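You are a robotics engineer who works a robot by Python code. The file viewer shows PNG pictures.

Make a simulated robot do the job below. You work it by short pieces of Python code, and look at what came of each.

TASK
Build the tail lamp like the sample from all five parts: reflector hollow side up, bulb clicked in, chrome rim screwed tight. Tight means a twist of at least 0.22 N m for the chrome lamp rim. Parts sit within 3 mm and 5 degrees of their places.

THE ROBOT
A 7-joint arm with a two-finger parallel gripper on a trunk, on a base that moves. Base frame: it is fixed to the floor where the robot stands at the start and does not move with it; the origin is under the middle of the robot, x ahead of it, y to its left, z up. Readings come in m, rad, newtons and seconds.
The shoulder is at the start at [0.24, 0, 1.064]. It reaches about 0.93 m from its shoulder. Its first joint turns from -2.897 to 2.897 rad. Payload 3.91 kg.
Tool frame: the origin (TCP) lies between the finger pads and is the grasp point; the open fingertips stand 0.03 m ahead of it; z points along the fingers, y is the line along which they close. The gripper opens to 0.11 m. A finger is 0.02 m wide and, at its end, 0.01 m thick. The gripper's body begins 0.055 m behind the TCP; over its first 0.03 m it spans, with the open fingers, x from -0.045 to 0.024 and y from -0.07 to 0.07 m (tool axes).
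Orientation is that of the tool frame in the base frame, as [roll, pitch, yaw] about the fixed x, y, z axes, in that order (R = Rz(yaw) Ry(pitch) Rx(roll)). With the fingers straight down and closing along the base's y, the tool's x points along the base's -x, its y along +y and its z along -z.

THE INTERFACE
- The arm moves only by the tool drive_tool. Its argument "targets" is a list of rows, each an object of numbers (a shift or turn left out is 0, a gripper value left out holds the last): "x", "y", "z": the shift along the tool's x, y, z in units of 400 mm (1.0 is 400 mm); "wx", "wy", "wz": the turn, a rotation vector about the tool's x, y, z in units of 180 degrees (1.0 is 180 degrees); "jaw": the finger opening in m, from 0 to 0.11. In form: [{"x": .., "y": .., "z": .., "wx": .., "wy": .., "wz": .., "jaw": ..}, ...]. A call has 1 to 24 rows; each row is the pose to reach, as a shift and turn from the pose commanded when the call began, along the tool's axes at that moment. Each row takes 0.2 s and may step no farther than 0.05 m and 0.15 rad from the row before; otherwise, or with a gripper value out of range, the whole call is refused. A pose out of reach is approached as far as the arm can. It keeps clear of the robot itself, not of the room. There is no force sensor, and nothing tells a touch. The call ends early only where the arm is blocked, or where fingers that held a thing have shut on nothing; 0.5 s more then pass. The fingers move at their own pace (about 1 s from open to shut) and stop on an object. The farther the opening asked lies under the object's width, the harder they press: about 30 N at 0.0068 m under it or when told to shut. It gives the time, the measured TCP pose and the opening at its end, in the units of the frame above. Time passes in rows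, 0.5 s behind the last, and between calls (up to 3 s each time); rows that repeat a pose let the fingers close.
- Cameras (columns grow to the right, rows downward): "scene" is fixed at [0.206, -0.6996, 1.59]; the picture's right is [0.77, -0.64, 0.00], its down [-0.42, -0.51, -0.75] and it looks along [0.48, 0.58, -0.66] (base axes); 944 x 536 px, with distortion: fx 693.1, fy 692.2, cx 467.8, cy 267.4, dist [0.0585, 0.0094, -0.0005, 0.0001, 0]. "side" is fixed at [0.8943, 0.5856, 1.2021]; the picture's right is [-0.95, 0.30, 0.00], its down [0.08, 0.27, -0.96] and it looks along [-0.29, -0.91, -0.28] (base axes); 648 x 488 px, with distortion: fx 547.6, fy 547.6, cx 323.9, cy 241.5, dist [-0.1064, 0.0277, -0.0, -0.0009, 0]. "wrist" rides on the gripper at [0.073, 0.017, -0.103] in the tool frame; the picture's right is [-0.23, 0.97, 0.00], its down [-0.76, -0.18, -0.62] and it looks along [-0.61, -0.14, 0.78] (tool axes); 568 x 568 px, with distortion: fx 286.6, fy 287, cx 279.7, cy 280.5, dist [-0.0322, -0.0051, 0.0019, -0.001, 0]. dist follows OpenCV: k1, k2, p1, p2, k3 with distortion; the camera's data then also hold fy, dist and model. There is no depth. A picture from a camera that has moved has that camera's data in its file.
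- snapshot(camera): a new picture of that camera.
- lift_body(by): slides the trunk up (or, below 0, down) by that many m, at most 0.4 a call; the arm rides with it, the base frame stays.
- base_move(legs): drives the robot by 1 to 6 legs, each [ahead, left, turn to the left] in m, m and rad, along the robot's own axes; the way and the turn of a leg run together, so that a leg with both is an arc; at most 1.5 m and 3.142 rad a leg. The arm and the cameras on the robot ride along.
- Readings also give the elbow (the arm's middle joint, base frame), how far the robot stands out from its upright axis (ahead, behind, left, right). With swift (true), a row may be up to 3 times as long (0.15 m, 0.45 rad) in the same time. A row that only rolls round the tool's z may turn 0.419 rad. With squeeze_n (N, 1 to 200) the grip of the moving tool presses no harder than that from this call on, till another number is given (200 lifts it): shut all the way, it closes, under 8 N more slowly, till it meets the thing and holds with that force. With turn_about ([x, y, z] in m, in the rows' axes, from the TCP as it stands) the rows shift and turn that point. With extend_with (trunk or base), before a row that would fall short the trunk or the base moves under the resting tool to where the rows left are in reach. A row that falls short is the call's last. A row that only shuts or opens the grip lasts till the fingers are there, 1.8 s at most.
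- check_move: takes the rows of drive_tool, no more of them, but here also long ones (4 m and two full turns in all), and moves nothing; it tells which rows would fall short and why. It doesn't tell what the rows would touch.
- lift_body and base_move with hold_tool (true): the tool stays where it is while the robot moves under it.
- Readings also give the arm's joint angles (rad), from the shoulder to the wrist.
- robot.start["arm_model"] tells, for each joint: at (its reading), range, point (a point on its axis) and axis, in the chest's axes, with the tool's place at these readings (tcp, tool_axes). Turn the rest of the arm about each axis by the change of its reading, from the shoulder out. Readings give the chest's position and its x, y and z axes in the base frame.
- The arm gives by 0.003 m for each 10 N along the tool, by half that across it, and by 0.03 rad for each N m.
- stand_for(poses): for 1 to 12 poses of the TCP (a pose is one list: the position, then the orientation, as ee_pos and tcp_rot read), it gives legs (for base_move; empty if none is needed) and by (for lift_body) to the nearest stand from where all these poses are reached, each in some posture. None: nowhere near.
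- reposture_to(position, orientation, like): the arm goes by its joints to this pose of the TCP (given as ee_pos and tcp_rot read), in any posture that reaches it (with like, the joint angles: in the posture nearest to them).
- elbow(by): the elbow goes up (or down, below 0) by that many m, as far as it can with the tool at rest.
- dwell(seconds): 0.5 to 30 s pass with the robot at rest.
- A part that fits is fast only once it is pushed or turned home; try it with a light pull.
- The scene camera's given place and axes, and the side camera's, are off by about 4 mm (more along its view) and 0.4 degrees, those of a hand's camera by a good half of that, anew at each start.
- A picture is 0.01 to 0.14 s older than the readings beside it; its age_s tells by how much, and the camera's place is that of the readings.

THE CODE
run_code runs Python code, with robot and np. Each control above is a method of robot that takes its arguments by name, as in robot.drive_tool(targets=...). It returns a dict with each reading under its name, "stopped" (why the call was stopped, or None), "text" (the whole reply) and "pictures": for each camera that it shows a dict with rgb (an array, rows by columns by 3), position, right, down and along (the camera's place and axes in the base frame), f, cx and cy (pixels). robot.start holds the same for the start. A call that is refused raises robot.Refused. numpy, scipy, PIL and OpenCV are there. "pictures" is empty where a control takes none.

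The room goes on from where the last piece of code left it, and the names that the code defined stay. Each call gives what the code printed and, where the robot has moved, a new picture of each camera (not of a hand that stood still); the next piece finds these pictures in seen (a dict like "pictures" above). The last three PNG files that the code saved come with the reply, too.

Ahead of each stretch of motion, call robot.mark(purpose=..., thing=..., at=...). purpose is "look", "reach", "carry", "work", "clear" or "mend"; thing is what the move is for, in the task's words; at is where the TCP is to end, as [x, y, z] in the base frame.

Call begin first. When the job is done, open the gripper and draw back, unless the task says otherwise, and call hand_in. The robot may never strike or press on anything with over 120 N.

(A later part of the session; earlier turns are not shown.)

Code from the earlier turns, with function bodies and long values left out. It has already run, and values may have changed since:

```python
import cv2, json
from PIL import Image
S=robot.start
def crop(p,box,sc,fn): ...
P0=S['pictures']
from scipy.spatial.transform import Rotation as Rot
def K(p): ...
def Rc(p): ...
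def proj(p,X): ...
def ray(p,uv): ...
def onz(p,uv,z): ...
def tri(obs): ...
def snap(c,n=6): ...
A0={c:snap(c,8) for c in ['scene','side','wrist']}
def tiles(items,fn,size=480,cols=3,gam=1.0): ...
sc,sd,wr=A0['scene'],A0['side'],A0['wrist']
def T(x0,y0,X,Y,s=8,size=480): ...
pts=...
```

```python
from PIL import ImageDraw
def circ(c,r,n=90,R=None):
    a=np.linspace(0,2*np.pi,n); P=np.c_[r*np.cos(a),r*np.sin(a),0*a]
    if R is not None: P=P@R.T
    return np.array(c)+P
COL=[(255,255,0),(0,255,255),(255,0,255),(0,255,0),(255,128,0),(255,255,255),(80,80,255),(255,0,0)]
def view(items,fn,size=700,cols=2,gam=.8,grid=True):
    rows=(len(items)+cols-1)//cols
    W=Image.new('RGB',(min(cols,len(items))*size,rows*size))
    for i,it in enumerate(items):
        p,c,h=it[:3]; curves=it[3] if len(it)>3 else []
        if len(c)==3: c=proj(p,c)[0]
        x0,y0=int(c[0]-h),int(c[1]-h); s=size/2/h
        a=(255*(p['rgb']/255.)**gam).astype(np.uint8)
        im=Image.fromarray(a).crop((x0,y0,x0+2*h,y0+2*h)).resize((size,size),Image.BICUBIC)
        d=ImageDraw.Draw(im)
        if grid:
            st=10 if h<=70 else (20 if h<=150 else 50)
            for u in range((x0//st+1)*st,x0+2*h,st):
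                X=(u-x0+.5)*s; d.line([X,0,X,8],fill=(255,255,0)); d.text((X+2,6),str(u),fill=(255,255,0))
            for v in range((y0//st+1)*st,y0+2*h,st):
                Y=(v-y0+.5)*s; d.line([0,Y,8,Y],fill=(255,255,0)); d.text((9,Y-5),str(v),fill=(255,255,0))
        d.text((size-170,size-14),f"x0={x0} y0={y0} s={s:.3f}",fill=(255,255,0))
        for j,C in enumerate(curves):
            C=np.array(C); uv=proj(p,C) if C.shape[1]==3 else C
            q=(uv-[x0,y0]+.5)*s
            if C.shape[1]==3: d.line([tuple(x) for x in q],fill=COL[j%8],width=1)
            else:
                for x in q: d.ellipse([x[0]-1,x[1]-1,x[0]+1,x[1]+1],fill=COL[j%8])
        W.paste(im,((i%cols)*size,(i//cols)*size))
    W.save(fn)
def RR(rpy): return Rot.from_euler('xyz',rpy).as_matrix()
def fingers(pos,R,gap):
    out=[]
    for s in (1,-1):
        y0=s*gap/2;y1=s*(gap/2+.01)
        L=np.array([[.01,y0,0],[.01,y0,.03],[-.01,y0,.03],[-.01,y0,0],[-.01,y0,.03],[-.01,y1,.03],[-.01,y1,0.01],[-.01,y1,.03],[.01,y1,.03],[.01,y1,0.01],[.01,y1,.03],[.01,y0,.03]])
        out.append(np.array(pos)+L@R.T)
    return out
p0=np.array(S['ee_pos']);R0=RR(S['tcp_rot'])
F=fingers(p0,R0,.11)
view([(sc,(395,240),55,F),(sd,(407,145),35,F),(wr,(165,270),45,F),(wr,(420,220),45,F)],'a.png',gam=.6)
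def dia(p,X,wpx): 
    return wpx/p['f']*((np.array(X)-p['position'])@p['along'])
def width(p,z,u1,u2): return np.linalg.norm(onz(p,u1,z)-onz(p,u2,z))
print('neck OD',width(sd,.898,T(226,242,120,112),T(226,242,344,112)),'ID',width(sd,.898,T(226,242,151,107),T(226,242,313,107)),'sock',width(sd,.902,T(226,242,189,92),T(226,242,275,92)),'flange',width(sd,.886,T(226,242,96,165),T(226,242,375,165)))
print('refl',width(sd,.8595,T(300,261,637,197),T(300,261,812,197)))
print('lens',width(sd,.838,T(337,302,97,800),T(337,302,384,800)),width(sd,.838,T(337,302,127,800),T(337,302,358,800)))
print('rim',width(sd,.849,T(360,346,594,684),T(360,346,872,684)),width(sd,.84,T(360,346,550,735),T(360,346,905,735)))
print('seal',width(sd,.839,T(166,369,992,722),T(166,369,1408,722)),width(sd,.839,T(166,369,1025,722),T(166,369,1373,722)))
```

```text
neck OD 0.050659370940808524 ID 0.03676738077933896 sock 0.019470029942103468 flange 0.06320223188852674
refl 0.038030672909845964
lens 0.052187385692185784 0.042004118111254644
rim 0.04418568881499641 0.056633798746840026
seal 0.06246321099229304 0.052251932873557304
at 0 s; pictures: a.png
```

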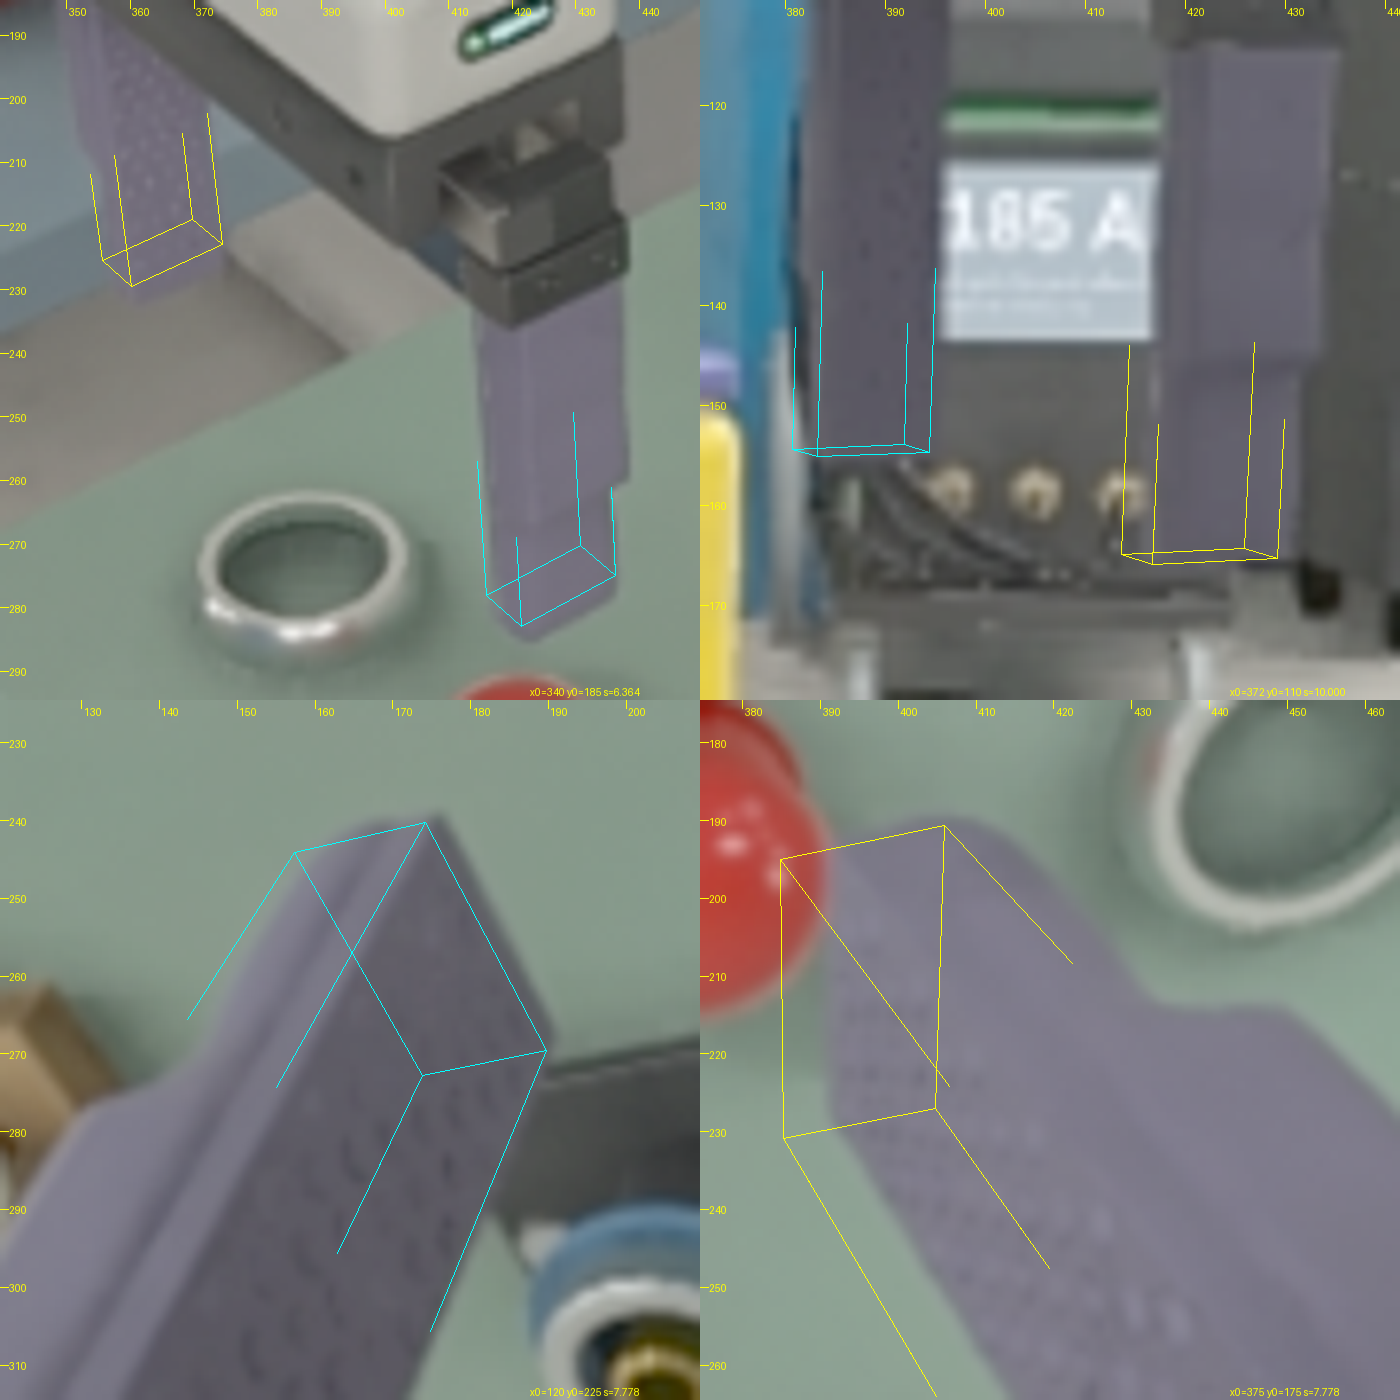

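```python
# ---------- bundle adjustment ----------
PAR={};PRI={}
def addp(n,v,sig=None):
    PAR[n]=np.atleast_1d(np.array(v,float)).copy()
    PRI[n]=(PAR[n].copy(),np.ones_like(PAR[n])*(sig if sig is not None else 1.0))
for c in ['scene','side']: addp('cam_'+c,np.zeros(6),np.array([.006]*3+[.004,.004,.007]))
addp('cam_wrist',np.zeros(6),np.array([.0035]*3+[.0022,.0022,.004]))
addp('fing',[0,0,0],np.array([.0005,.0007,.0005]))  # half width, half gap, tip offsets
PIC={}
def addpic(name,cam,p,st): PIC[name]=dict(cam=cam,p=p,st=st)
ST={}
def addst(st,r):
    ST[st]=dict(p=np.array(r['ee_pos']),R=RR(r['tcp_rot']),gap=r['finger_gap'])
    addp('st_'+st,np.zeros(6),np.array([.001]*3+[.0003]*3))
def tool(st,P=None):
    P=P or PAR; d=P['st_'+st]; s=ST[st]
    return s['p']+d[3:],Rot.from_rotvec(d[:3]).as_matrix()@s['R']
def corr(p,cam,P=None):
    P=P or PAR; d=P['cam_'+cam]; M=Rc(p); q=dict(p)
    q['position']=p['position']+d[3:]@M; M2=Rot.from_rotvec(d[:3]).as_matrix().T@M
    q['right'],q['down'],q['along']=M2; return q
def cam(name,P=None):
    P=P or PAR; e=PIC[name]; q=corr(e['p'],e['cam'],P)
    if e['cam']=='wrist':
        d=P['st_'+e['st']]; dR=Rot.from_rotvec(d[:3]).as_matrix(); t=ST[e['st']]['p']
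        q['position']=t+d[3:]+dR@(q['position']-t)
        for k in ['right','down','along']: q[k]=dR@q[k]
    return q
OBS={}
def obs_pt(key,pic,fn,uv,sig=.5): OBS[key]=('pt',pic,fn,np.array(uv,float).reshape(-1,2),sig)
def obs_cv(key,pic,fn,uv,sig=.3): OBS[key]=('cv',pic,fn,np.array(uv,float).reshape(-1,2),sig)
def dist_curve(q,uv):
    a=q[:-1];d=q[1:]-a;L=(d*d).sum(1)+1e-12
    w=uv[:,None,:]-a[None]; t=np.clip((w*d).sum(2)/L,0,1)
    e=w-t[...,None]*d; j=np.argmin((e*e).sum(2),1); i=np.arange(len(uv))
    return (w[i,j,0]*d[j,1]-w[i,j,1]*d[j,0])/np.sqrt(L[j])
def res1(o,P,cams):
    ty,pic,fn,uv,sig=o
    if pic not in cams: cams[pic]=cam(pic,P)
    c=cams[pic]; q=proj(c,fn(P,c))
    return (q-uv).ravel() if ty=='pt' else dist_curve(q,uv)
class Tr(dict):
    def __init__(s,d): super().__init__(d); s.used=set()
    def __getitem__(s,k): s.used.add(k); return dict.__getitem__(s,k)
def solve(it=6,free=None,keys=None,verbose=True):
    global COV,IDX
    names=[n for n in PAR if free is None or n in free]; IDX={};k=0
    for n in names: IDX[n]=k;k+=len(PAR[n])
    for _ in range(it):
        H=np.zeros((k,k));g=np.zeros(k)
        for n in names:
            m,s=PRI[n]; i=IDX[n]+np.arange(len(m)); H[i,i]+=1/s**2; g[i]+=(PAR[n]-m)/s**2
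        for key,o in OBS.items():
            if keys is not None and not keys(key): continue
            t=Tr(PAR); cams={}; r=res1(o,t,cams)
            w=np.ones(len(r))/o[4]**2/(1+(r/(2*max(o[4],.3)))**2)
            if o[0]=='cv': w*=min(1,8/len(r))
            cols=[];J=[]
            for n in t.used:
                if n not in IDX: continue
                for j in range(len(PAR[n])):
                    P=dict(PAR);P[n]=PAR[n].copy();P[n][j]+=1e-6
                    J.append((res1(o,P,{} if n[:3] in('cam','st_') else cams)-r)/1e-6);cols.append(IDX[n]+j)
            if not J: continue
            J=np.array(J).T; H[np.ix_(cols,cols)]+=J.T@(w[:,None]*J); g[cols]+=J.T@(w*r)
        dx=-np.linalg.solve(H,g)
        for n in names: PAR[n]=PAR[n]+dx[IDX[n]:IDX[n]+len(PAR[n])]
    COV=np.linalg.inv(H)
def show(*names):
    for n in names:
        sdv=np.sqrt(np.diag(COV))[IDX[n]:IDX[n]+len(PAR[n])] if n in IDX else 0*PAR[n]
        print(n,np.round(PAR[n]*1000,2),'+-',np.round(sdv*1000,2))
def resid(f=lambda k:True):
    for k,o in OBS.items():
        if f(k):
            r=res1(o,PAR,{}); print(' ',k,len(r),'mean %.2f rms %.2f'%(r.mean(),np.sqrt((r*r).mean())))
np.set_printoptions(suppress=True,linewidth=160)
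addst('0',S)
for c in A0: addpic(c+'0',c,A0[c],'0')
nm={id(sc):'scene0',id(sd):'side0',id(wr):'wrist0'}
for k,o in pts.items():
    addp('pt_'+k,tri(o)[0])
    for p,uv in o: obs_pt('pt_'+k+nm[id(p)],nm[id(p)],lambda P,c,k=k:P['pt_'+k],uv,1.0 if k=='tabcorner' else .35)
def fc(st,sx,sy,outer=0):
    def f(P,c):
        p,R=tool(st,P);d=P['fing']
        return p+R@np.array([sx*(.01+d[0]),sy*(ST[st]['gap']/2+d[1]+.01*outer),.03+d[2]])
    return f
for (sx,sy),uv in {(1,-1):(176.5,238.9),(-1,-1):(191.2,267.4),(-1,1):(391.3,229.1),(1,1):(391,192.9)}.items():
    obs_pt(f'f0w{sx}{sy}','wrist0',fc('0',sx,sy),uv,.6)
obs_pt('f0s1','scene0',fc('0',1,1),(361.2,232.4),.7)
obs_pt('f0s2','scene0',fc('0',-1,1),(375.3,225.6),.7)
obs_pt('f0s3','scene0',fc('0',1,-1),(417.6,280.8),.7)
obs_pt('f0d1','side0',fc('0',1,-1),(395.2,155.1),.7)
obs_pt('f0d2','side0',fc('0',-1,1),(415.8,165.3),.7)
obs_pt('f0d3','side0',fc('0',1,1,1),(431,165.7),.7)
solve(); show(*[n for n in PAR]); resid()

# ---------- motion ----------
CMD=dict(p=np.array([0.5255,-0.1802,1.115]),R=RR([np.pi,0,np.pi]),jaw=.11)
def Rdown(yaw=0): return Rot.from_euler('z',yaw).as_matrix()@RR([np.pi,0,np.pi])
def mkrows(poses):
    rows=[]
    for p,R,j in poses:
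        d=CMD['R'].T@(p-CMD['p'])/.4; w=Rot.from_matrix(CMD['R'].T@R).as_rotvec()/np.pi
        r=dict(x=float(d[0]),y=float(d[1]),z=float(d[2]),wx=float(w[0]),wy=float(w[1]),wz=float(w[2]))
        if j is not None: r['jaw']=float(j)
        rows.append(r)
    return rows
def path(ctrl,R1=None,jaw=None,step=.04,n=None,jspan=(0,.8),rspan=(0,1)):
    from math import comb
    C=np.array([CMD['p']]+[np.array(c,float) for c in ctrl]); m=len(C)-1
    t=np.linspace(0,1,400); B=sum(comb(m,i)*((t**i*(1-t)**(m-i))[:,None])*C[i] for i in range(m+1))
    s=np.r_[0,np.cumsum(np.linalg.norm(np.diff(B,axis=0),axis=1))]+t*1e-9
    R1=CMD['R'] if R1 is None else R1; w=Rot.from_matrix(CMD['R'].T@R1).as_rotvec()
    if n is None: n=int(max(2,np.ceil(s[-1]*1.35/step),np.ceil(np.linalg.norm(w)*1.35/.14/(rspan[1]-rspan[0]))))
    u=np.linspace(0,1,1001); v=np.minimum(1,np.minimum(u,1-u)/.25); f=np.cumsum(v);f/=f[-1]
    out=[]
    for i in range(1,n+1):
        a=np.interp(i/n,u,f); p=np.array([np.interp(a*s[-1],s,B[:,k]) for k in range(3)])
        b=np.clip((a-rspan[0])/(rspan[1]-rspan[0]),0,1)
        j=jaw if (jaw is not None and a>=jspan[0]) else None
        out.append((p,CMD['R']@Rot.from_rotvec(w*b).as_matrix(),j))
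    return out
LOG=[]
def drive(poses,**kw):
    global LAST
    r=robot.drive_tool(targets=mkrows(poses),**kw); LAST=r
    CMD['p'],CMD['R']=np.array(poses[-1][0]),poses[-1][1]
    for q in poses:
        if q[2] is not None: CMD['jaw']=q[2]
    e=np.array(r['ee_pos'])-CMD['p']; er=Rot.from_matrix(RR(r['tcp_rot'])@CMD['R'].T).as_rotvec()
    LOG.append((CMD['p'].copy(),CMD['R'].copy(),{k:v for k,v in r.items() if k!='pictures'}))
    print('t',r['clock'],'pos',r['ee_pos'],'err mm',np.round(e*1000,1),'mrad',np.round(er*1000,1),'gap',r['finger_gap'],'q',r['joint angles'],'chest',r['chest position'],'STOP' if r['stopped'] else '',r['stopped'] or '')
    return r
for nme,p in dict(seal=(.872,0,.866),house=(.733,-.35,.92),refl=(.619,-.26,.88),bulb=(.674,-.49,.895),lens=(.621,-.083,.88),rim=(.631,.026,.867)).items():
    print(nme,robot.check_move(targets=mkrows([(np.array(p)+[0,0,.08],Rdown(),None),(np.array(p),Rdown(),None)]))['text'])
```

```text
cam_scene [ 1.3  -4.5   0.83  2.3  -1.97 -1.15] +- [2.67 2.6  2.54 2.22 2.24 4.54]
cam_side [ 0.74  0.37 -0.29 -1.8  -0.3   4.06] +- [3.   2.56 3.06 2.34 2.63 4.82]
cam_wrist [-2.75 -1.58 -1.28 -1.7   0.3   1.64] +- [2.68 2.69 1.92 0.49 0.55 1.14]
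fing [-0.23  0.45  0.02] +- [0.17 0.4  0.49]
st_0 [-0.04 -0.19 -0.06 -0.02  0.01 -0.01] +- [0.98 0.98 0.98 0.3  0.3  0.3 ]
pt_neck [ 733.02 -349.23  899.43] +- [1.5  1.32 1.65]
pt_sock [ 733.26 -349.11  903.81] +- [1.5  1.32 1.63]
pt_refl [ 619.37 -259.55  861.68] +- [1.02 0.94 1.66]
pt_bulb [ 674.47 -489.46  875.14] +- [1.41 1.98 1.89]
pt_rimtop [631.38  25.34 851.65] +- [1.11 1.45 1.67]
pt_lensbase [622.29 -80.46 840.57] +- [1.1  1.19 1.71]
pt_seal [871.8    2.26 842.45] +- [2.21 1.73 1.95]
pt_tabcorner [551.93  97.43 836.07] +- [1.28 2.   2.03]
  pt_neckscene0 2 mean -0.03 rms 0.03
  pt_neckside0 2 mean 0.18 rms 0.19
  pt_neckwrist0 2 mean 0.05 rms 0.17
  pt_sockscene0 2 mean 0.09 rms 0.09
  pt_sockside0 2 mean -0.07 rms 0.13
  pt_sockwrist0 2 mean 0.07 rms 0.15
  pt_reflscene0 2 mean 0.04 rms 0.07
  pt_reflside0 2 mean 0.05 rms 0.07
  pt_reflwrist0 2 mean 0.00 rms 0.03
  pt_bulbscene0 2 mean -0.04 rms 0.04
  pt_bulbside0 2 mean -0.10 rms 0.13
  pt_bulbwrist0 2 mean -0.09 rms 0.10
  pt_rimtopscene0 2 mean -0.06 rms 0.12
  pt_rimtopside0 2 mean 0.01 rms 0.01
  pt_rimtopwrist0 2 mean 0.05 rms 0.10
  pt_lensbasescene0 2 mean 0.04 rms 0.07
  pt_lensbaseside0 2 mean 0.06 rms 0.07
  pt_sealscene0 2 mean -0.01 rms 0.05
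  pt_sealside0 2 mean -0.03 rms 0.03
  pt_tabcornerscene0 2 mean -0.44 rms 0.48
  pt_tabcornerside0 2 mean -0.35 rms 0.55
  pt_tabcornerwrist0 2 mean -0.15 rms 0.19
  f0w1-1 2 mean -0.10 rms 0.14
  f0w-1-1 2 mean 0.39 rms 0.40
  f0w-11 2 mean -0.42 rms 0.45
  f0w11 2 mean 0.05 rms 0.07
  f0s1 2 mean -0.00 rms 0.33
  f0s2 2 mean 0.05 rms 0.10
  f0s3 2 mean -0.03 rms 0.18
  f0d1 2 mean 0.06 rms 0.19
  f0d2 2 mean -0.22 rms 0.26
  f0d3 2 mean -0.07 rms 0.11
seal every row is in reach
house every row is in reach
refl every row is in reach
bulb every row is in reach
lens every row is in reach
rim every row is in reach
at 0 s; pictures: scene, wrist, side
```

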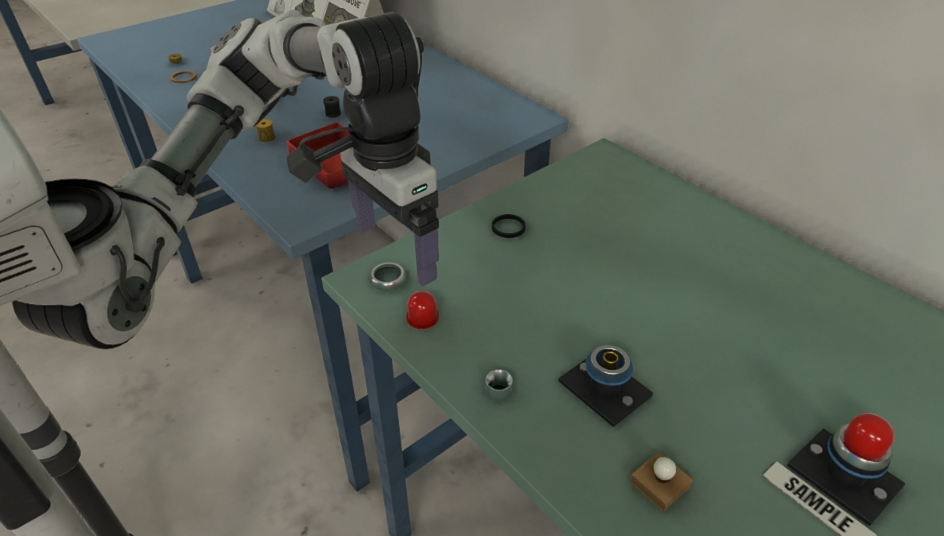

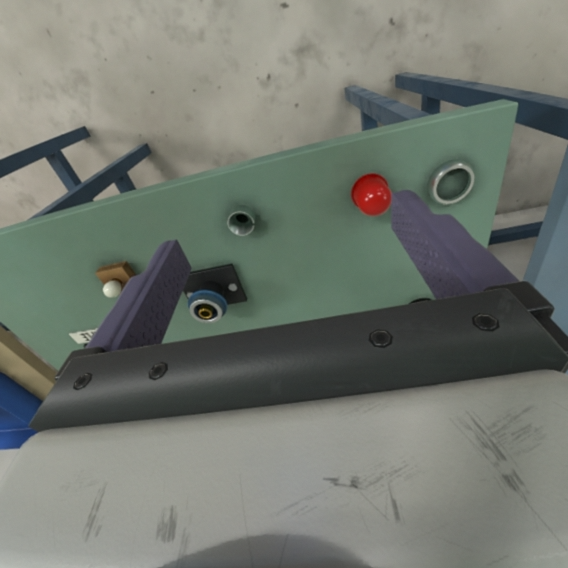

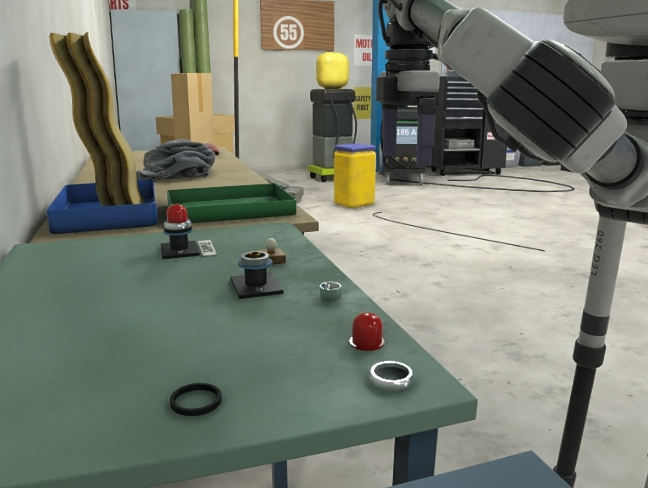

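```python
tgt=np.array([.872,.002,.902])
robot.mark(purpose="reach",thing="black seal ring",at=[.872,.002,.870])
r=drive(path([tgt+[0,0,.12],tgt],jaw=.085,step=.045))
def grab(st,r=None,n=6):
    addst(st,r or LAST)
    for c in ['scene','side','wrist']: addpic(c+st,c,snap(c,n),st)
grab('1')
```

```text
t 3.4 pos [0.8732, 0.0018, 0.9007] err mm [ 1.2 -0.2 -1.3] mrad [-0.6 -0.   1.6] gap 0.0849 q [-0.602, 1.627, 1.536, 1.199, 1.531, 1.623, 2.543] chest [0.141, -0.0003, 1.0644]
at 3 s; pictures: scene, wrist, side
```

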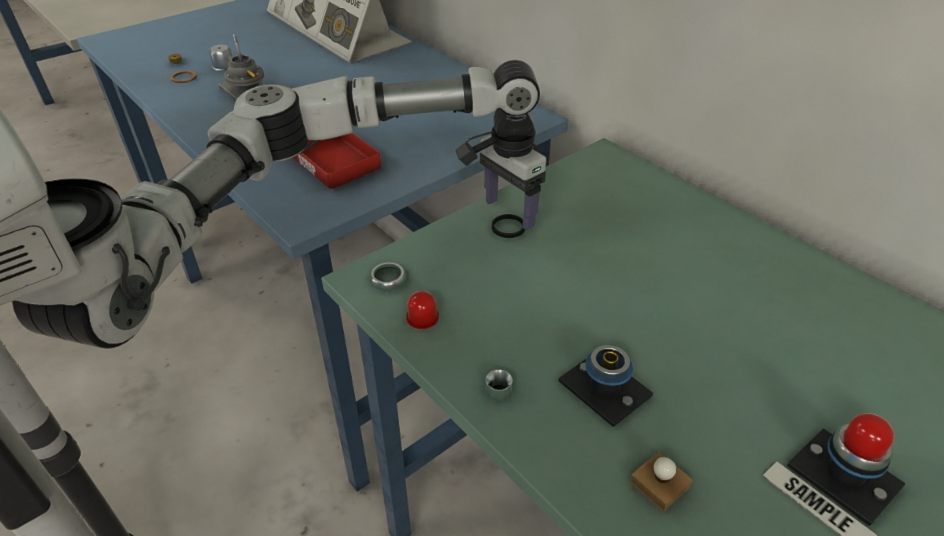

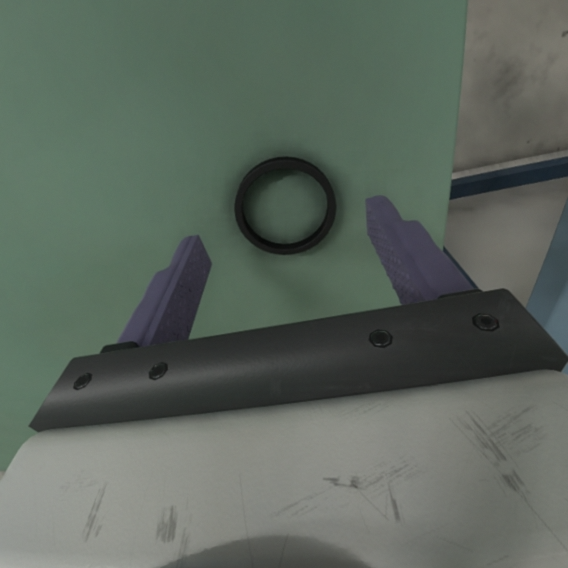

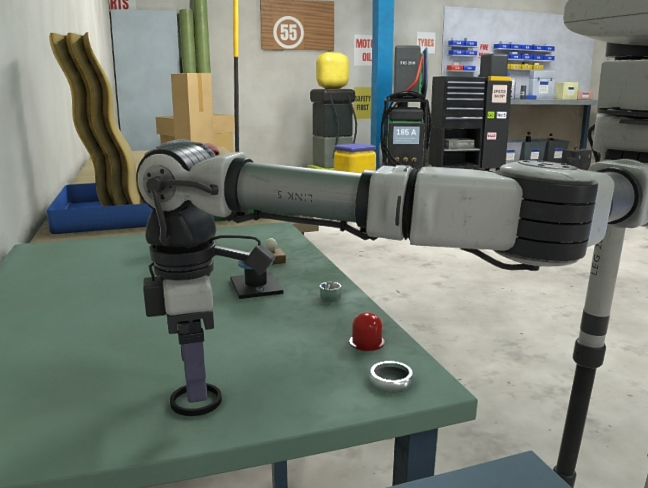

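```python
from scipy.ndimage import map_coordinates, gaussian_filter
def arc(c,cen,r,a0=-180,a1=180,R=None,n=None):
    R=np.eye(3) if R is None else R
    d=R.T@(c['position']-cen); b=np.arctan2(d[1],d[0])
    n=n or max(8,int(abs(a1-a0)/4)); a=b+np.radians(np.linspace(a0,a1,n))
    return cen+np.c_[r*np.cos(a),r*np.sin(a),0*a]@R.T
def edges(pic,C,rng=2.5,pol=0,w=None,sp=1.5,minc=3,mask=None):
    c=cam(pic); q=proj(c,C); s=np.r_[0,np.cumsum(np.linalg.norm(np.diff(q,axis=0),axis=1))]
    t=np.linspace(0,s[-1],max(3,int(s[-1]/sp)))
    f=lambda t:np.c_[np.interp(t,s,q[:,0]),np.interp(t,s,q[:,1])]
    Q=f(t); Tn=f(t+.5)-f(t-.5); Tn/=np.linalg.norm(Tn,axis=1)[:,None]; N=np.c_[-Tn[:,1],Tn[:,0]]  # outward for ccw circle seen from above
    im=c['rgb'].astype(float); o=np.arange(-rng-1.5,rng+1.51,.1); out=[]
    from scipy.ndimage import spline_filter, gaussian_filter1d
    e=PIC[pic]
    if 'spl' not in e: e['spl']=[spline_filter(im[...,k]) for k in range(3)]
    for p_,n_,t_ in zip(Q,N,Tn):
        if mask is not None and not mask(p_): continue
        prof=0
        for dt in(-.6,0,.6):
            X=p_+dt*t_+o[:,None]*n_
            prof=prof+np.stack([map_coordinates(e['spl'][k],[X[:,1],X[:,0]],order=3,prefilter=False) for k in range(3)],1)/3
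        g=gaussian_filter1d(prof,4,axis=0,order=1)*10
        if w is not None: m=g@np.array(w,float)
        elif pol: m=pol*g.mean(1)
        else: m=np.linalg.norm(g,axis=1)/1.73
        ok=np.where(np.abs(o)<=rng)[0]; j=ok[np.argmax(m[ok])]
        if j in(ok[0],ok[-1]) or m[j]<minc: continue
        out.append(p_+o[j]*n_)
    return np.array(out).reshape(-1,2)
# circle spec: fn(P)->(centre, r, R)
def obs_arc(key,pic,spec,spans,sig=.3,**kw):
    c=cam(pic); cen,r,R=spec(PAR); E=[edges(pic,arc(c,cen,r,a,b,R),**kw) for a,b in spans]; E=np.vstack(E)
    if len(E)==0: OBS.pop(key+'@'+pic,None); print('none',key,pic); return
    def f(P,c):
        cen,r,R=spec(P); return circ(cen,r,121,R)
    obs_cv(key+'@'+pic,pic,f,E,sig)
def ov(pic,c,h,f=lambda k:True,extra=[]):
    cm=cam(pic); L=[]
    for k,o in OBS.items():
        if o[1]==pic and f(k):
            X=np.atleast_2d(o[2](PAR,cm)); L+= [X if o[0]=='cv' else proj(cm,X),o[3]]
    return (cm,c,h,L+list(extra))
addp('tz',.838); addp('seal_xy',[.872,.002]); addp('seal',[.0295,.0255,.007])
def sealspec(io,top): return lambda P:(np.r_[P['seal_xy'],P['tz'][0]+top*P['seal'][2]],P['seal'][io],None)
def sealobs(pic,rng):
    obs_arc('sealOB',pic,sealspec(0,0),[(-75,75)],pol=1,rng=rng)
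    obs_arc('sealOT',pic,sealspec(0,1),[(95,265)],pol=1,rng=rng)
    obs_arc('sealIT',pic,sealspec(1,1),[(-60,60)],pol=-1,rng=rng)
    obs_arc('sealIB',pic,sealspec(1,0),[(120,240)],pol=-1,rng=rng)
for rng in (4,2):
    for pic in ['scene0','side0','wrist1']: sealobs(pic,rng if pic[0]=='w' else 2)
    solve(4)
show('tz','seal_xy','seal','cam_scene','cam_side','cam_wrist'); resid(lambda k:'@' in k)
F=fingers(*tool('1'),ST['1']['gap'])
sc_=np.r_[PAR['seal_xy'],.842]
view([ov('wrist1',(290,220),130,extra=F),ov('side0',sc_,35),ov('scene1',sc_+[0,0,.02],35,extra=F),ov('side1',sc_+[0,0,.02],35,extra=F)],'a.png',gam=.6)
```

```text
tz [839.62] +- [1.08]
seal_xy [873.6    3.56] +- [0.58 0.35]
seal [29.94 25.55  6.95] +- [0.13 0.11 0.18]
cam_scene [ 4.71 -3.95 -0.03  2.18  0.63 -3.8 ] +- [1.7  1.67 2.16 1.73 1.65 2.62]
cam_side [-0.47  0.17  1.02 -2.43 -1.04  0.97] +- [2.5  2.35 1.97 1.93 2.01 1.63]
cam_wrist [-4.75  0.43 -0.02 -2.06  0.08  1.11] +- [2.05 1.94 1.81 0.38 0.47 0.9 ]
  sealOB@scene0 25 mean 0.06 rms 0.10
  sealOT@scene0 27 mean 0.11 rms 0.17
  sealIT@scene0 18 mean -0.02 rms 0.14
  sealIB@scene0 18 mean -0.01 rms 0.13
  sealOB@side0 38 mean -0.06 rms 0.13
  sealOT@side0 39 mean -0.08 rms 0.14
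  sealIT@side0 26 mean 0.03 rms 0.09
  sealIB@side0 26 mean 0.04 rms 0.11
  sealOB@wrist1 90 mean -0.08 rms 0.17
  sealOT@wrist1 90 mean 0.08 rms 0.15
  sealIT@wrist1 44 mean 0.11 rms 0.33
  sealIB@wrist1 53 mean -0.08 rms 0.14
at 3 s; pictures: a.png
```

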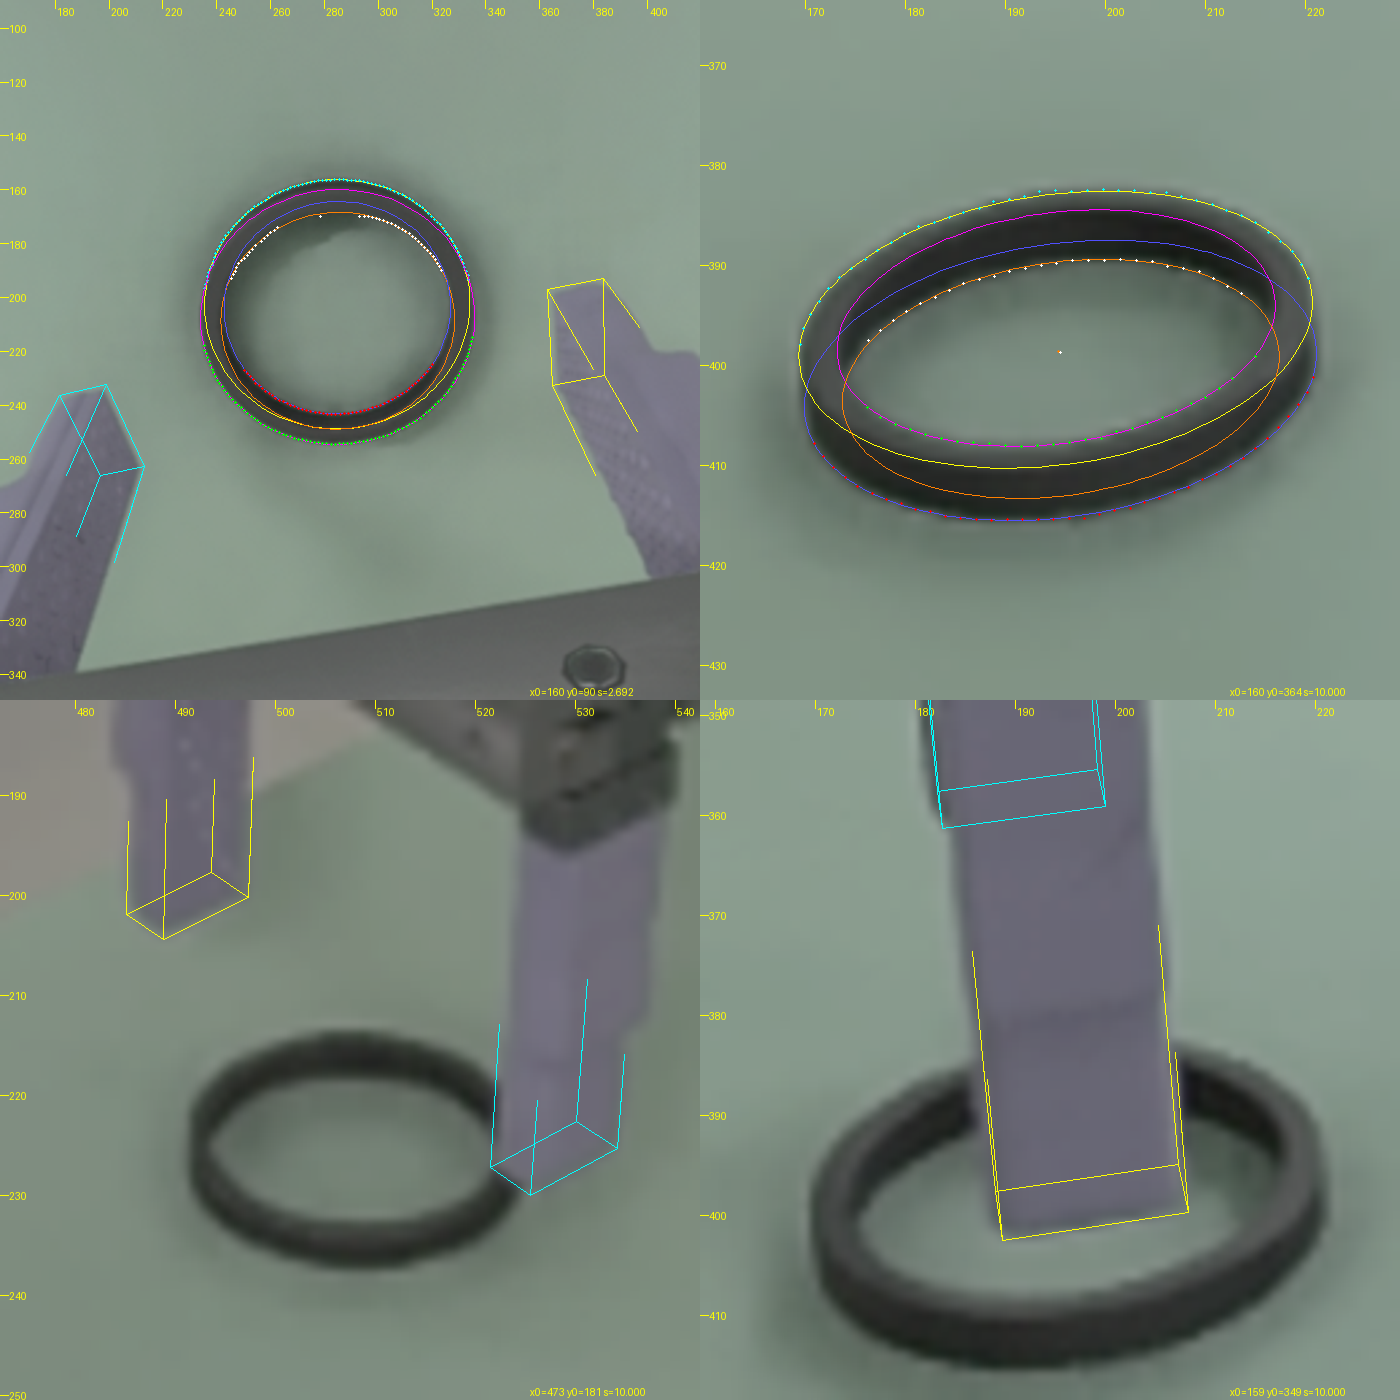

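```python
addp('fing2',[.0008,.0],np.array([.0006,.0007]))  # rounding, outer face offset
def fedge(st,sy,axis,s1,s2,zr=(.013,.028)):
    # box edge along 'axis', at signs s1,s2 of the two other axes (tool frame)
    oth=[a for a in range(3) if a!=axis]
    def f(P,c):
        p,R=tool(st,P);d=P['fing'];rho,do=P['fing2'];g=ST[st]['gap']/2
        ys=sorted([sy*(g+d[1]),sy*(g+.01+do)])
        lo=np.array([-.01-d[0],ys[0],0.]);hi=np.array([.01+d[0],ys[1],.03+d[2]])
        a=np.zeros(3);out=np.zeros(3)
        for ax,s in zip(oth,(s1,s2)): a[ax]=(hi[ax]-rho) if s>0 else (lo[ax]+rho); out[ax]=s
        b=a.copy()
        if axis==2: a[2],b[2]=zr
        else: a[axis],b[axis]=lo[axis]+.0025,hi[axis]-.0025
        v=R.T@(c['position']-p)-a; n=np.cross(b-a,v); n/=np.linalg.norm(n)
        if n@out<0: n=-n; a,b=b,a
        return p+(np.linspace(a,b,5)+rho*n)@R.T
    return f
def fingobs(pic,sys=(1,-1),rng=2.5,skip=()):
    st=PIC[pic]['st'];c=cam(pic);p,R=tool(st);v=R.T@(c['position']-p);g=ST[st]['gap']/2
    for sy in sys:
        ys=sorted([sy*g,sy*(g+.01)]);lo=[-.01,ys[0],-1];hi=[.01,ys[1],.03]
        vis=lambda ax,s:(v[ax]>hi[ax]) if s>0 else (v[ax]<lo[ax])
        for axis in range(3):
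            oth=[a for a in range(3) if a!=axis]
            for s1 in(1,-1):
                for s2 in(1,-1):
                    if axis!=2 and s2<0: continue
                    if vis(oth[0],s1)==vis(oth[1],s2) or (sy,axis,s1,s2) in skip: continue
                    wr_=PIC[pic]['cam']=='wrist'
                    f=fedge(st,sy,axis,s1,s2,(.019,.028) if wr_ and s1>0 else (.014,.028))
                    E=edges(pic,f(PAR,c),rng=rng,w=[-.2,1,-.4],minc=4)
                    if len(E)>=2: obs_cv(f'fe{sy}_{axis}_{s1}_{s2}@{pic}',pic,f,E,.5)
for k in [k for k in OBS if k.startswith('f0w') or k.startswith('f0s')]: OBS.pop(k)
for _ in range(2):
    fingobs('wrist1');fingobs('wrist0',skip=[(1,0,-1,1)]);fingobs('side1',(1,),1.5);fingobs('scene1',rng=1.5);fingobs('scene0',(-1,),1.5)
    solve(3)
show('tz','seal_xy','seal','cam_scene','cam_side','cam_wrist','fing','fing2','st_0','st_1'); resid(lambda k:k[0]=='f')
view([ov('wrist1',(290,220),130),ov('scene0',(395,240),55),ov('scene1',sc_+[0,0,.02],35),ov('side1',sc_+[0,0,.02],35)],'a.png',gam=.6)
```

```text
tz [839.74] +- [0.64]
seal_xy [873.29   3.49] +- [0.33 0.31]
seal [29.98 25.57  6.96] +- [0.1  0.09 0.18]
cam_scene [ 2.8  -5.86  1.11  4.12 -1.56 -6.24] +- [1.09 1.15 1.86 1.15 1.14 2.46]
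cam_side [-1.39 -3.68  2.46  1.03 -1.81  1.05] +- [2.33 1.86 1.77 1.48 1.85 1.23]
cam_wrist [-4.14  0.79  0.57 -2.29  0.15  0.62] +- [1.86 1.78 0.93 0.3  0.42 0.56]
fing [-0.08  0.89  0.06] +- [0.12 0.17 0.49]
fing2 [0.24 0.18] +- [0.38 0.21]
st_0 [-0.19 -0.9   0.31  0.03  0.05  0.05] +- [0.95 0.95 0.93 0.29 0.29 0.29]
st_1 [ 0.48  0.44 -0.67 -0.04 -0.03 -0.07] +- [0.96 0.98 0.98 0.29 0.29 0.29]
  f0d1 2 mean -0.07 rms 0.31
  f0d2 2 mean -0.37 rms 0.42
  f0d3 2 mean -0.16 rms 0.17
  fe1_0_-1_1@wrist1 17 mean 0.04 rms 0.11
  fe1_1_1_1@wrist1 6 mean 0.42 rms 0.51
  fe1_2_1_1@wrist1 6 mean -0.08 rms 0.65
  fe1_2_-1_-1@wrist1 10 mean -0.12 rms 0.28
  fe-1_0_1_1@wrist1 16 mean 0.28 rms 0.28
  fe-1_1_1_1@wrist1 5 mean 0.44 rms 0.45
  fe-1_2_1_-1@wrist1 6 mean 0.28 rms 0.44
  fe-1_2_-1_1@wrist1 10 mean 0.06 rms 0.08
  fe1_1_1_1@wrist0 6 mean -0.66 rms 0.70
  fe1_2_1_1@wrist0 7 mean -0.00 rms 0.29
  fe1_2_-1_-1@wrist0 11 mean 0.01 rms 0.06
  fe-1_0_1_1@wrist0 16 mean -0.23 rms 0.25
  fe-1_1_1_1@wrist0 5 mean -0.64 rms 0.67
  fe-1_2_1_-1@wrist0 7 mean -0.06 rms 0.22
  fe1_0_1_1@side1 9 mean 0.17 rms 0.19
  fe1_1_-1_1@side1 3 mean -0.06 rms 0.31
  fe1_2_1_1@side1 7 mean 0.50 rms 0.54
  fe1_2_-1_-1@side1 3 mean -0.03 rms 0.17
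  fe1_0_-1_1@scene1 4 mean 0.03 rms 0.05
  fe1_1_1_1@scene1 3 mean 0.27 rms 0.27
  fe1_2_1_1@scene1 4 mean 0.12 rms 0.16
  fe1_2_-1_-1@scene1 4 mean 0.02 rms 0.13
  fe-1_0_-1_1@scene1 4 mean -0.01 rms 0.12
  fe-1_2_1_1@scene1 2 mean -0.84 rms 0.88
  fe-1_2_-1_-1@scene1 4 mean -0.09 rms 0.12
  fe-1_0_-1_1@scene0 8 mean -0.03 rms 0.06
  fe-1_1_1_1@scene0 3 mean -0.06 rms 0.14
  fe-1_2_1_1@scene0 6 mean 0.06 rms 0.44
  fe-1_2_-1_-1@scene0 6 mean 0.03 rms 0.13
at 3 s; pictures: a.png
```

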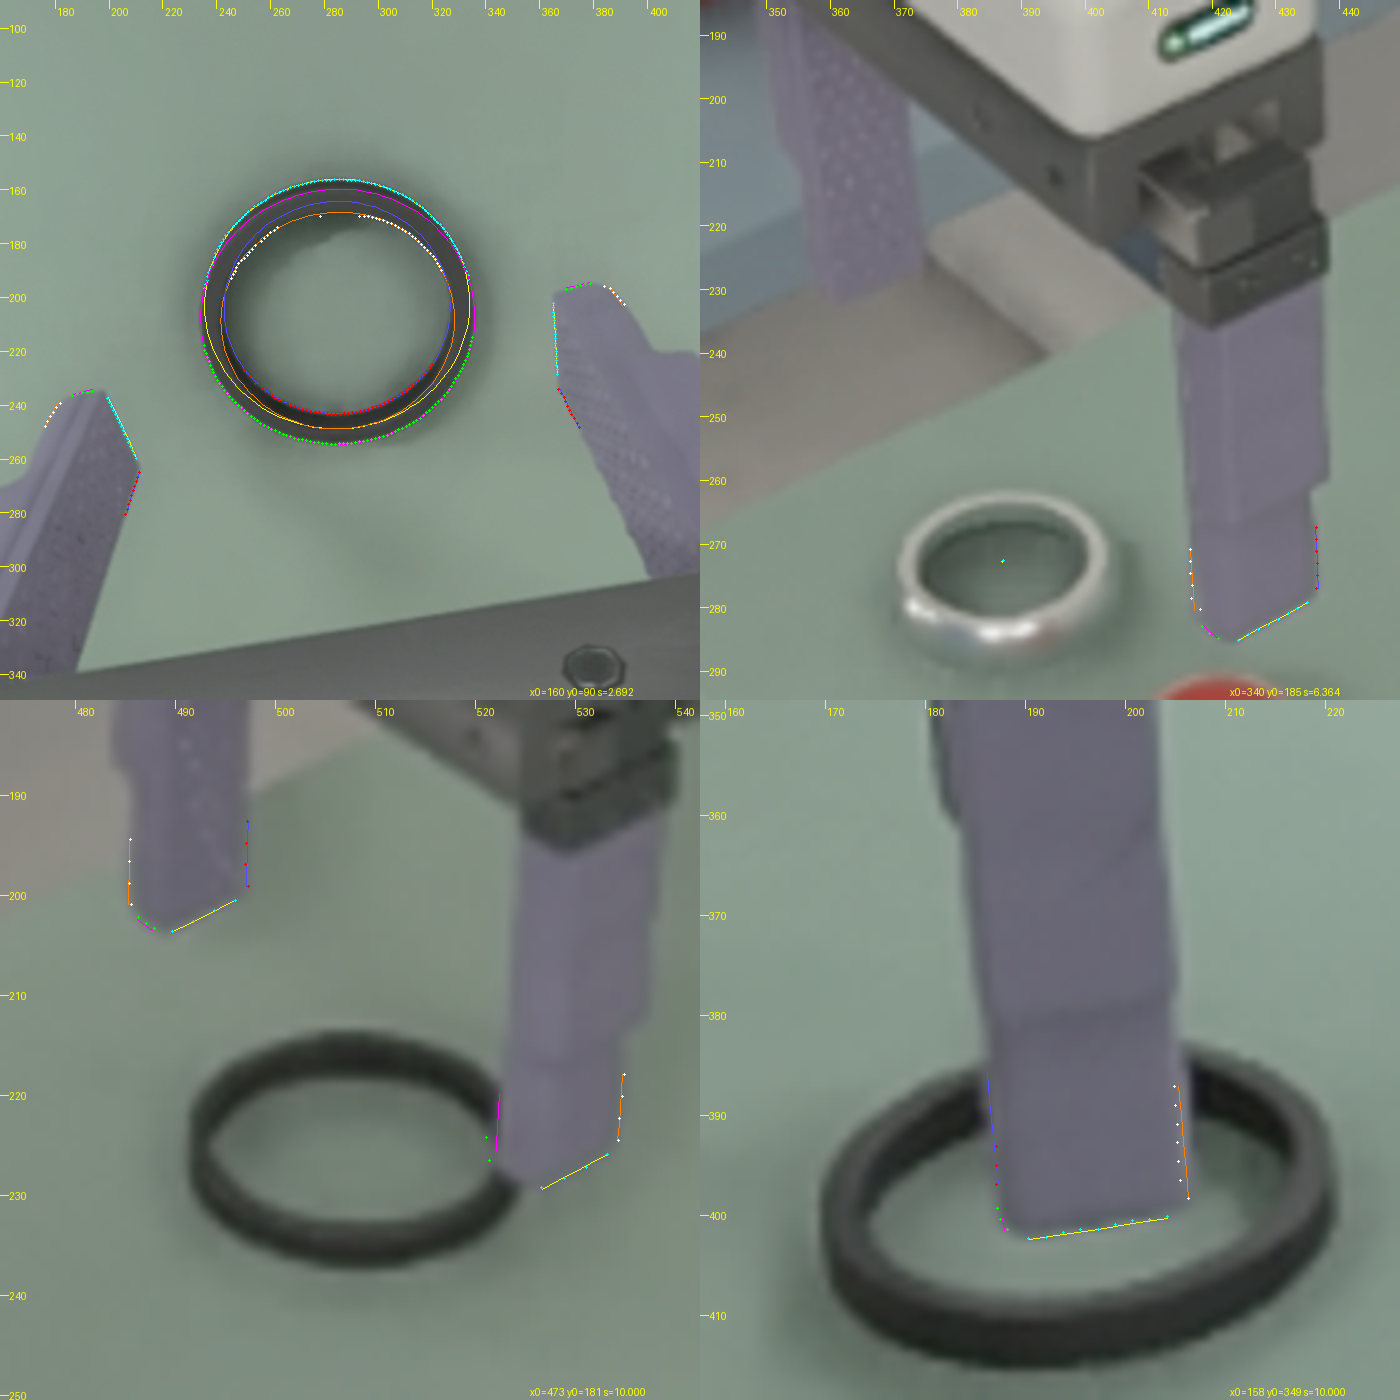

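```python
w0=S['pictures']['wrist']; MP=R0.T@(w0['position']-p0); MR=Rc(w0)@R0
def tcp_from(p):
    R=Rc(p).T@MR; return p['position']-R@MP,R
pp,Rp=tcp_from(PIC['wrist1']['p']); print(MP,pp,Rot.from_matrix(Rp@Rdown().T).as_rotvec())
off=pp-CMD['p']; print(off)
g=np.array([.8733,.0035,.8715])
robot.mark(purpose="reach",thing="black seal ring",at=g.tolist())
ps=path([g-off],n=4)
ps.append((ps[-1][0],ps[-1][1],0.0))
r=drive(ps,squeeze_n=15)
grab('2')
print(tcp_from(PIC['wrist2']['p'])[0])
C=[circ(*sealspec(io,t)(PAR)[:2]) for io in(0,1) for t in (0,1)]
view([(cam('wrist2'),(290,230),110,C),(cam('side2'),sc_,35,C)],'a.png',gam=.6)
```

```text
[ 0.07317156  0.01785569 -0.1027106 ] [0.87335078 0.00193754 0.90162971] [-0.00037757 -0.00045873  0.00180301]
[ 0.00135078 -0.00006246 -0.00037029]
t 6.5 pos [0.8708, 0.0041, 0.8717] err mm [-1.1  0.5 -0.2] mrad [-0.6 -0.   1.6] gap 0.0588 q [-0.613, 1.59, 1.564, 1.215, 1.555, 1.585, 2.541] chest [0.141, -0.0003, 1.0644]  
[0.87215052 0.00281536 0.87254483]
at 6 s; pictures: scene, wrist, side, a.png
```

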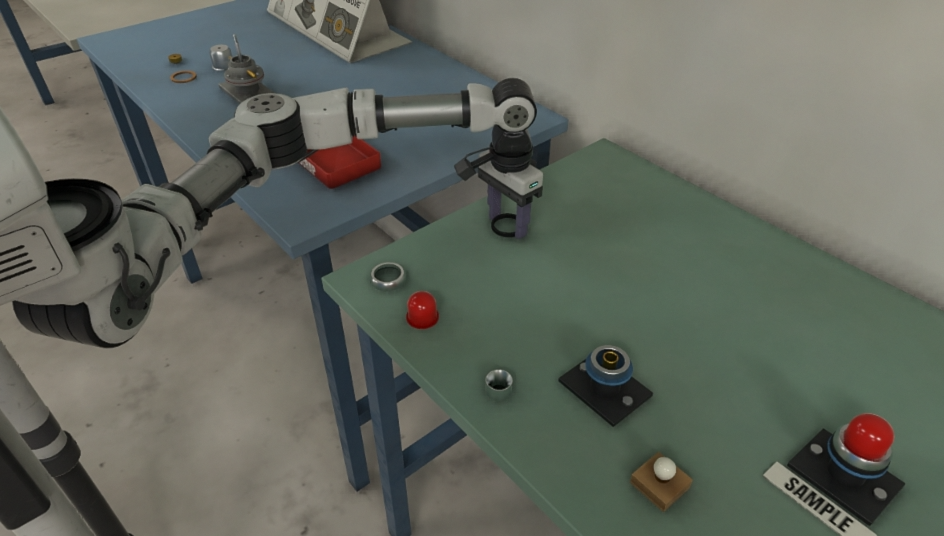

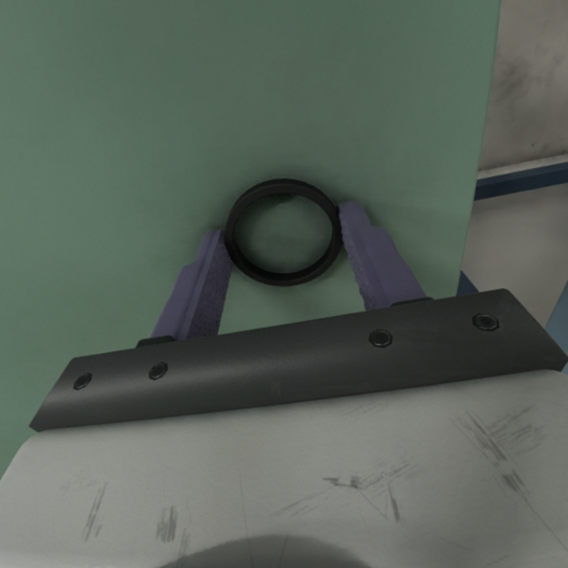

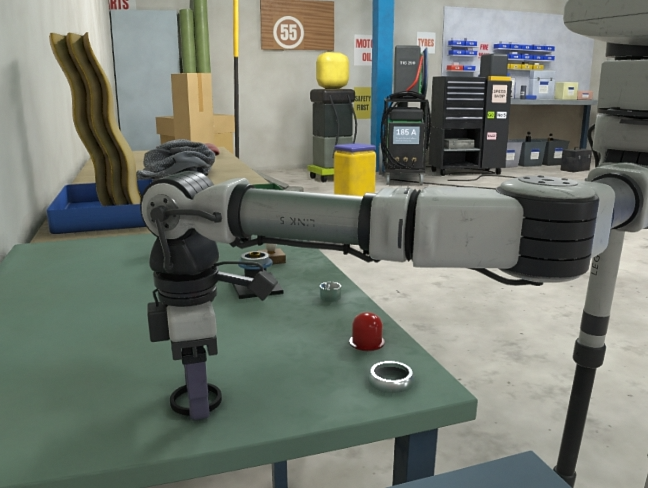

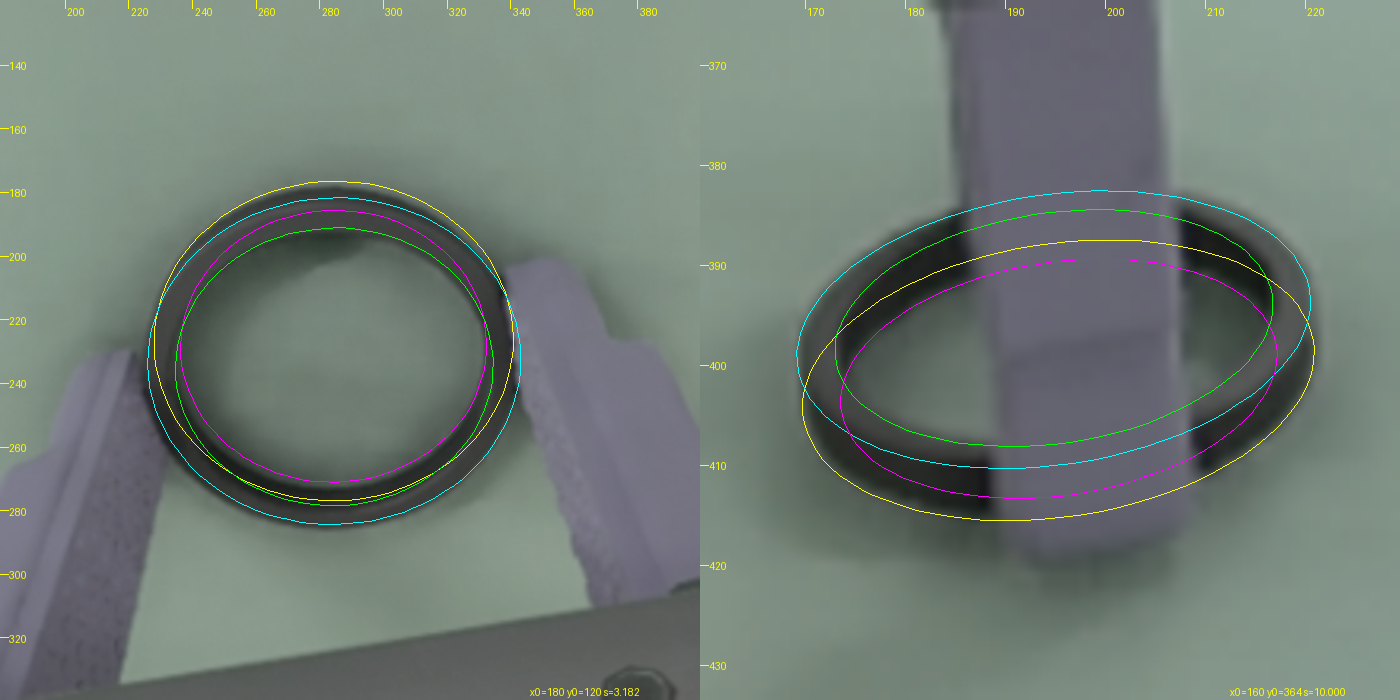

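```python
print(LAST['ee_pos'],list(LAST['pictures'].keys()))
if 'wrist' in LAST['pictures']: print(tcp_from(LAST['pictures']['wrist'])[0])
print(tcp_from(seen['wrist'])[0])
for i in range(3): print(tcp_from(robot.snapshot(camera='wrist')['pictures']['wrist'])[0])
print(CMD['p'])
```

```text
[0.8708, 0.0041, 0.8717] []
[0.87215052 0.00281536 0.87254483]
[0.87215052 0.00281536 0.87254483]
[0.87215052 0.00281536 0.87254483]
[0.87215052 0.00281536 0.87254483]
[0.87194922 0.00356246 0.87187029]
at 6 s; pictures: none, as the robot has not moved
```

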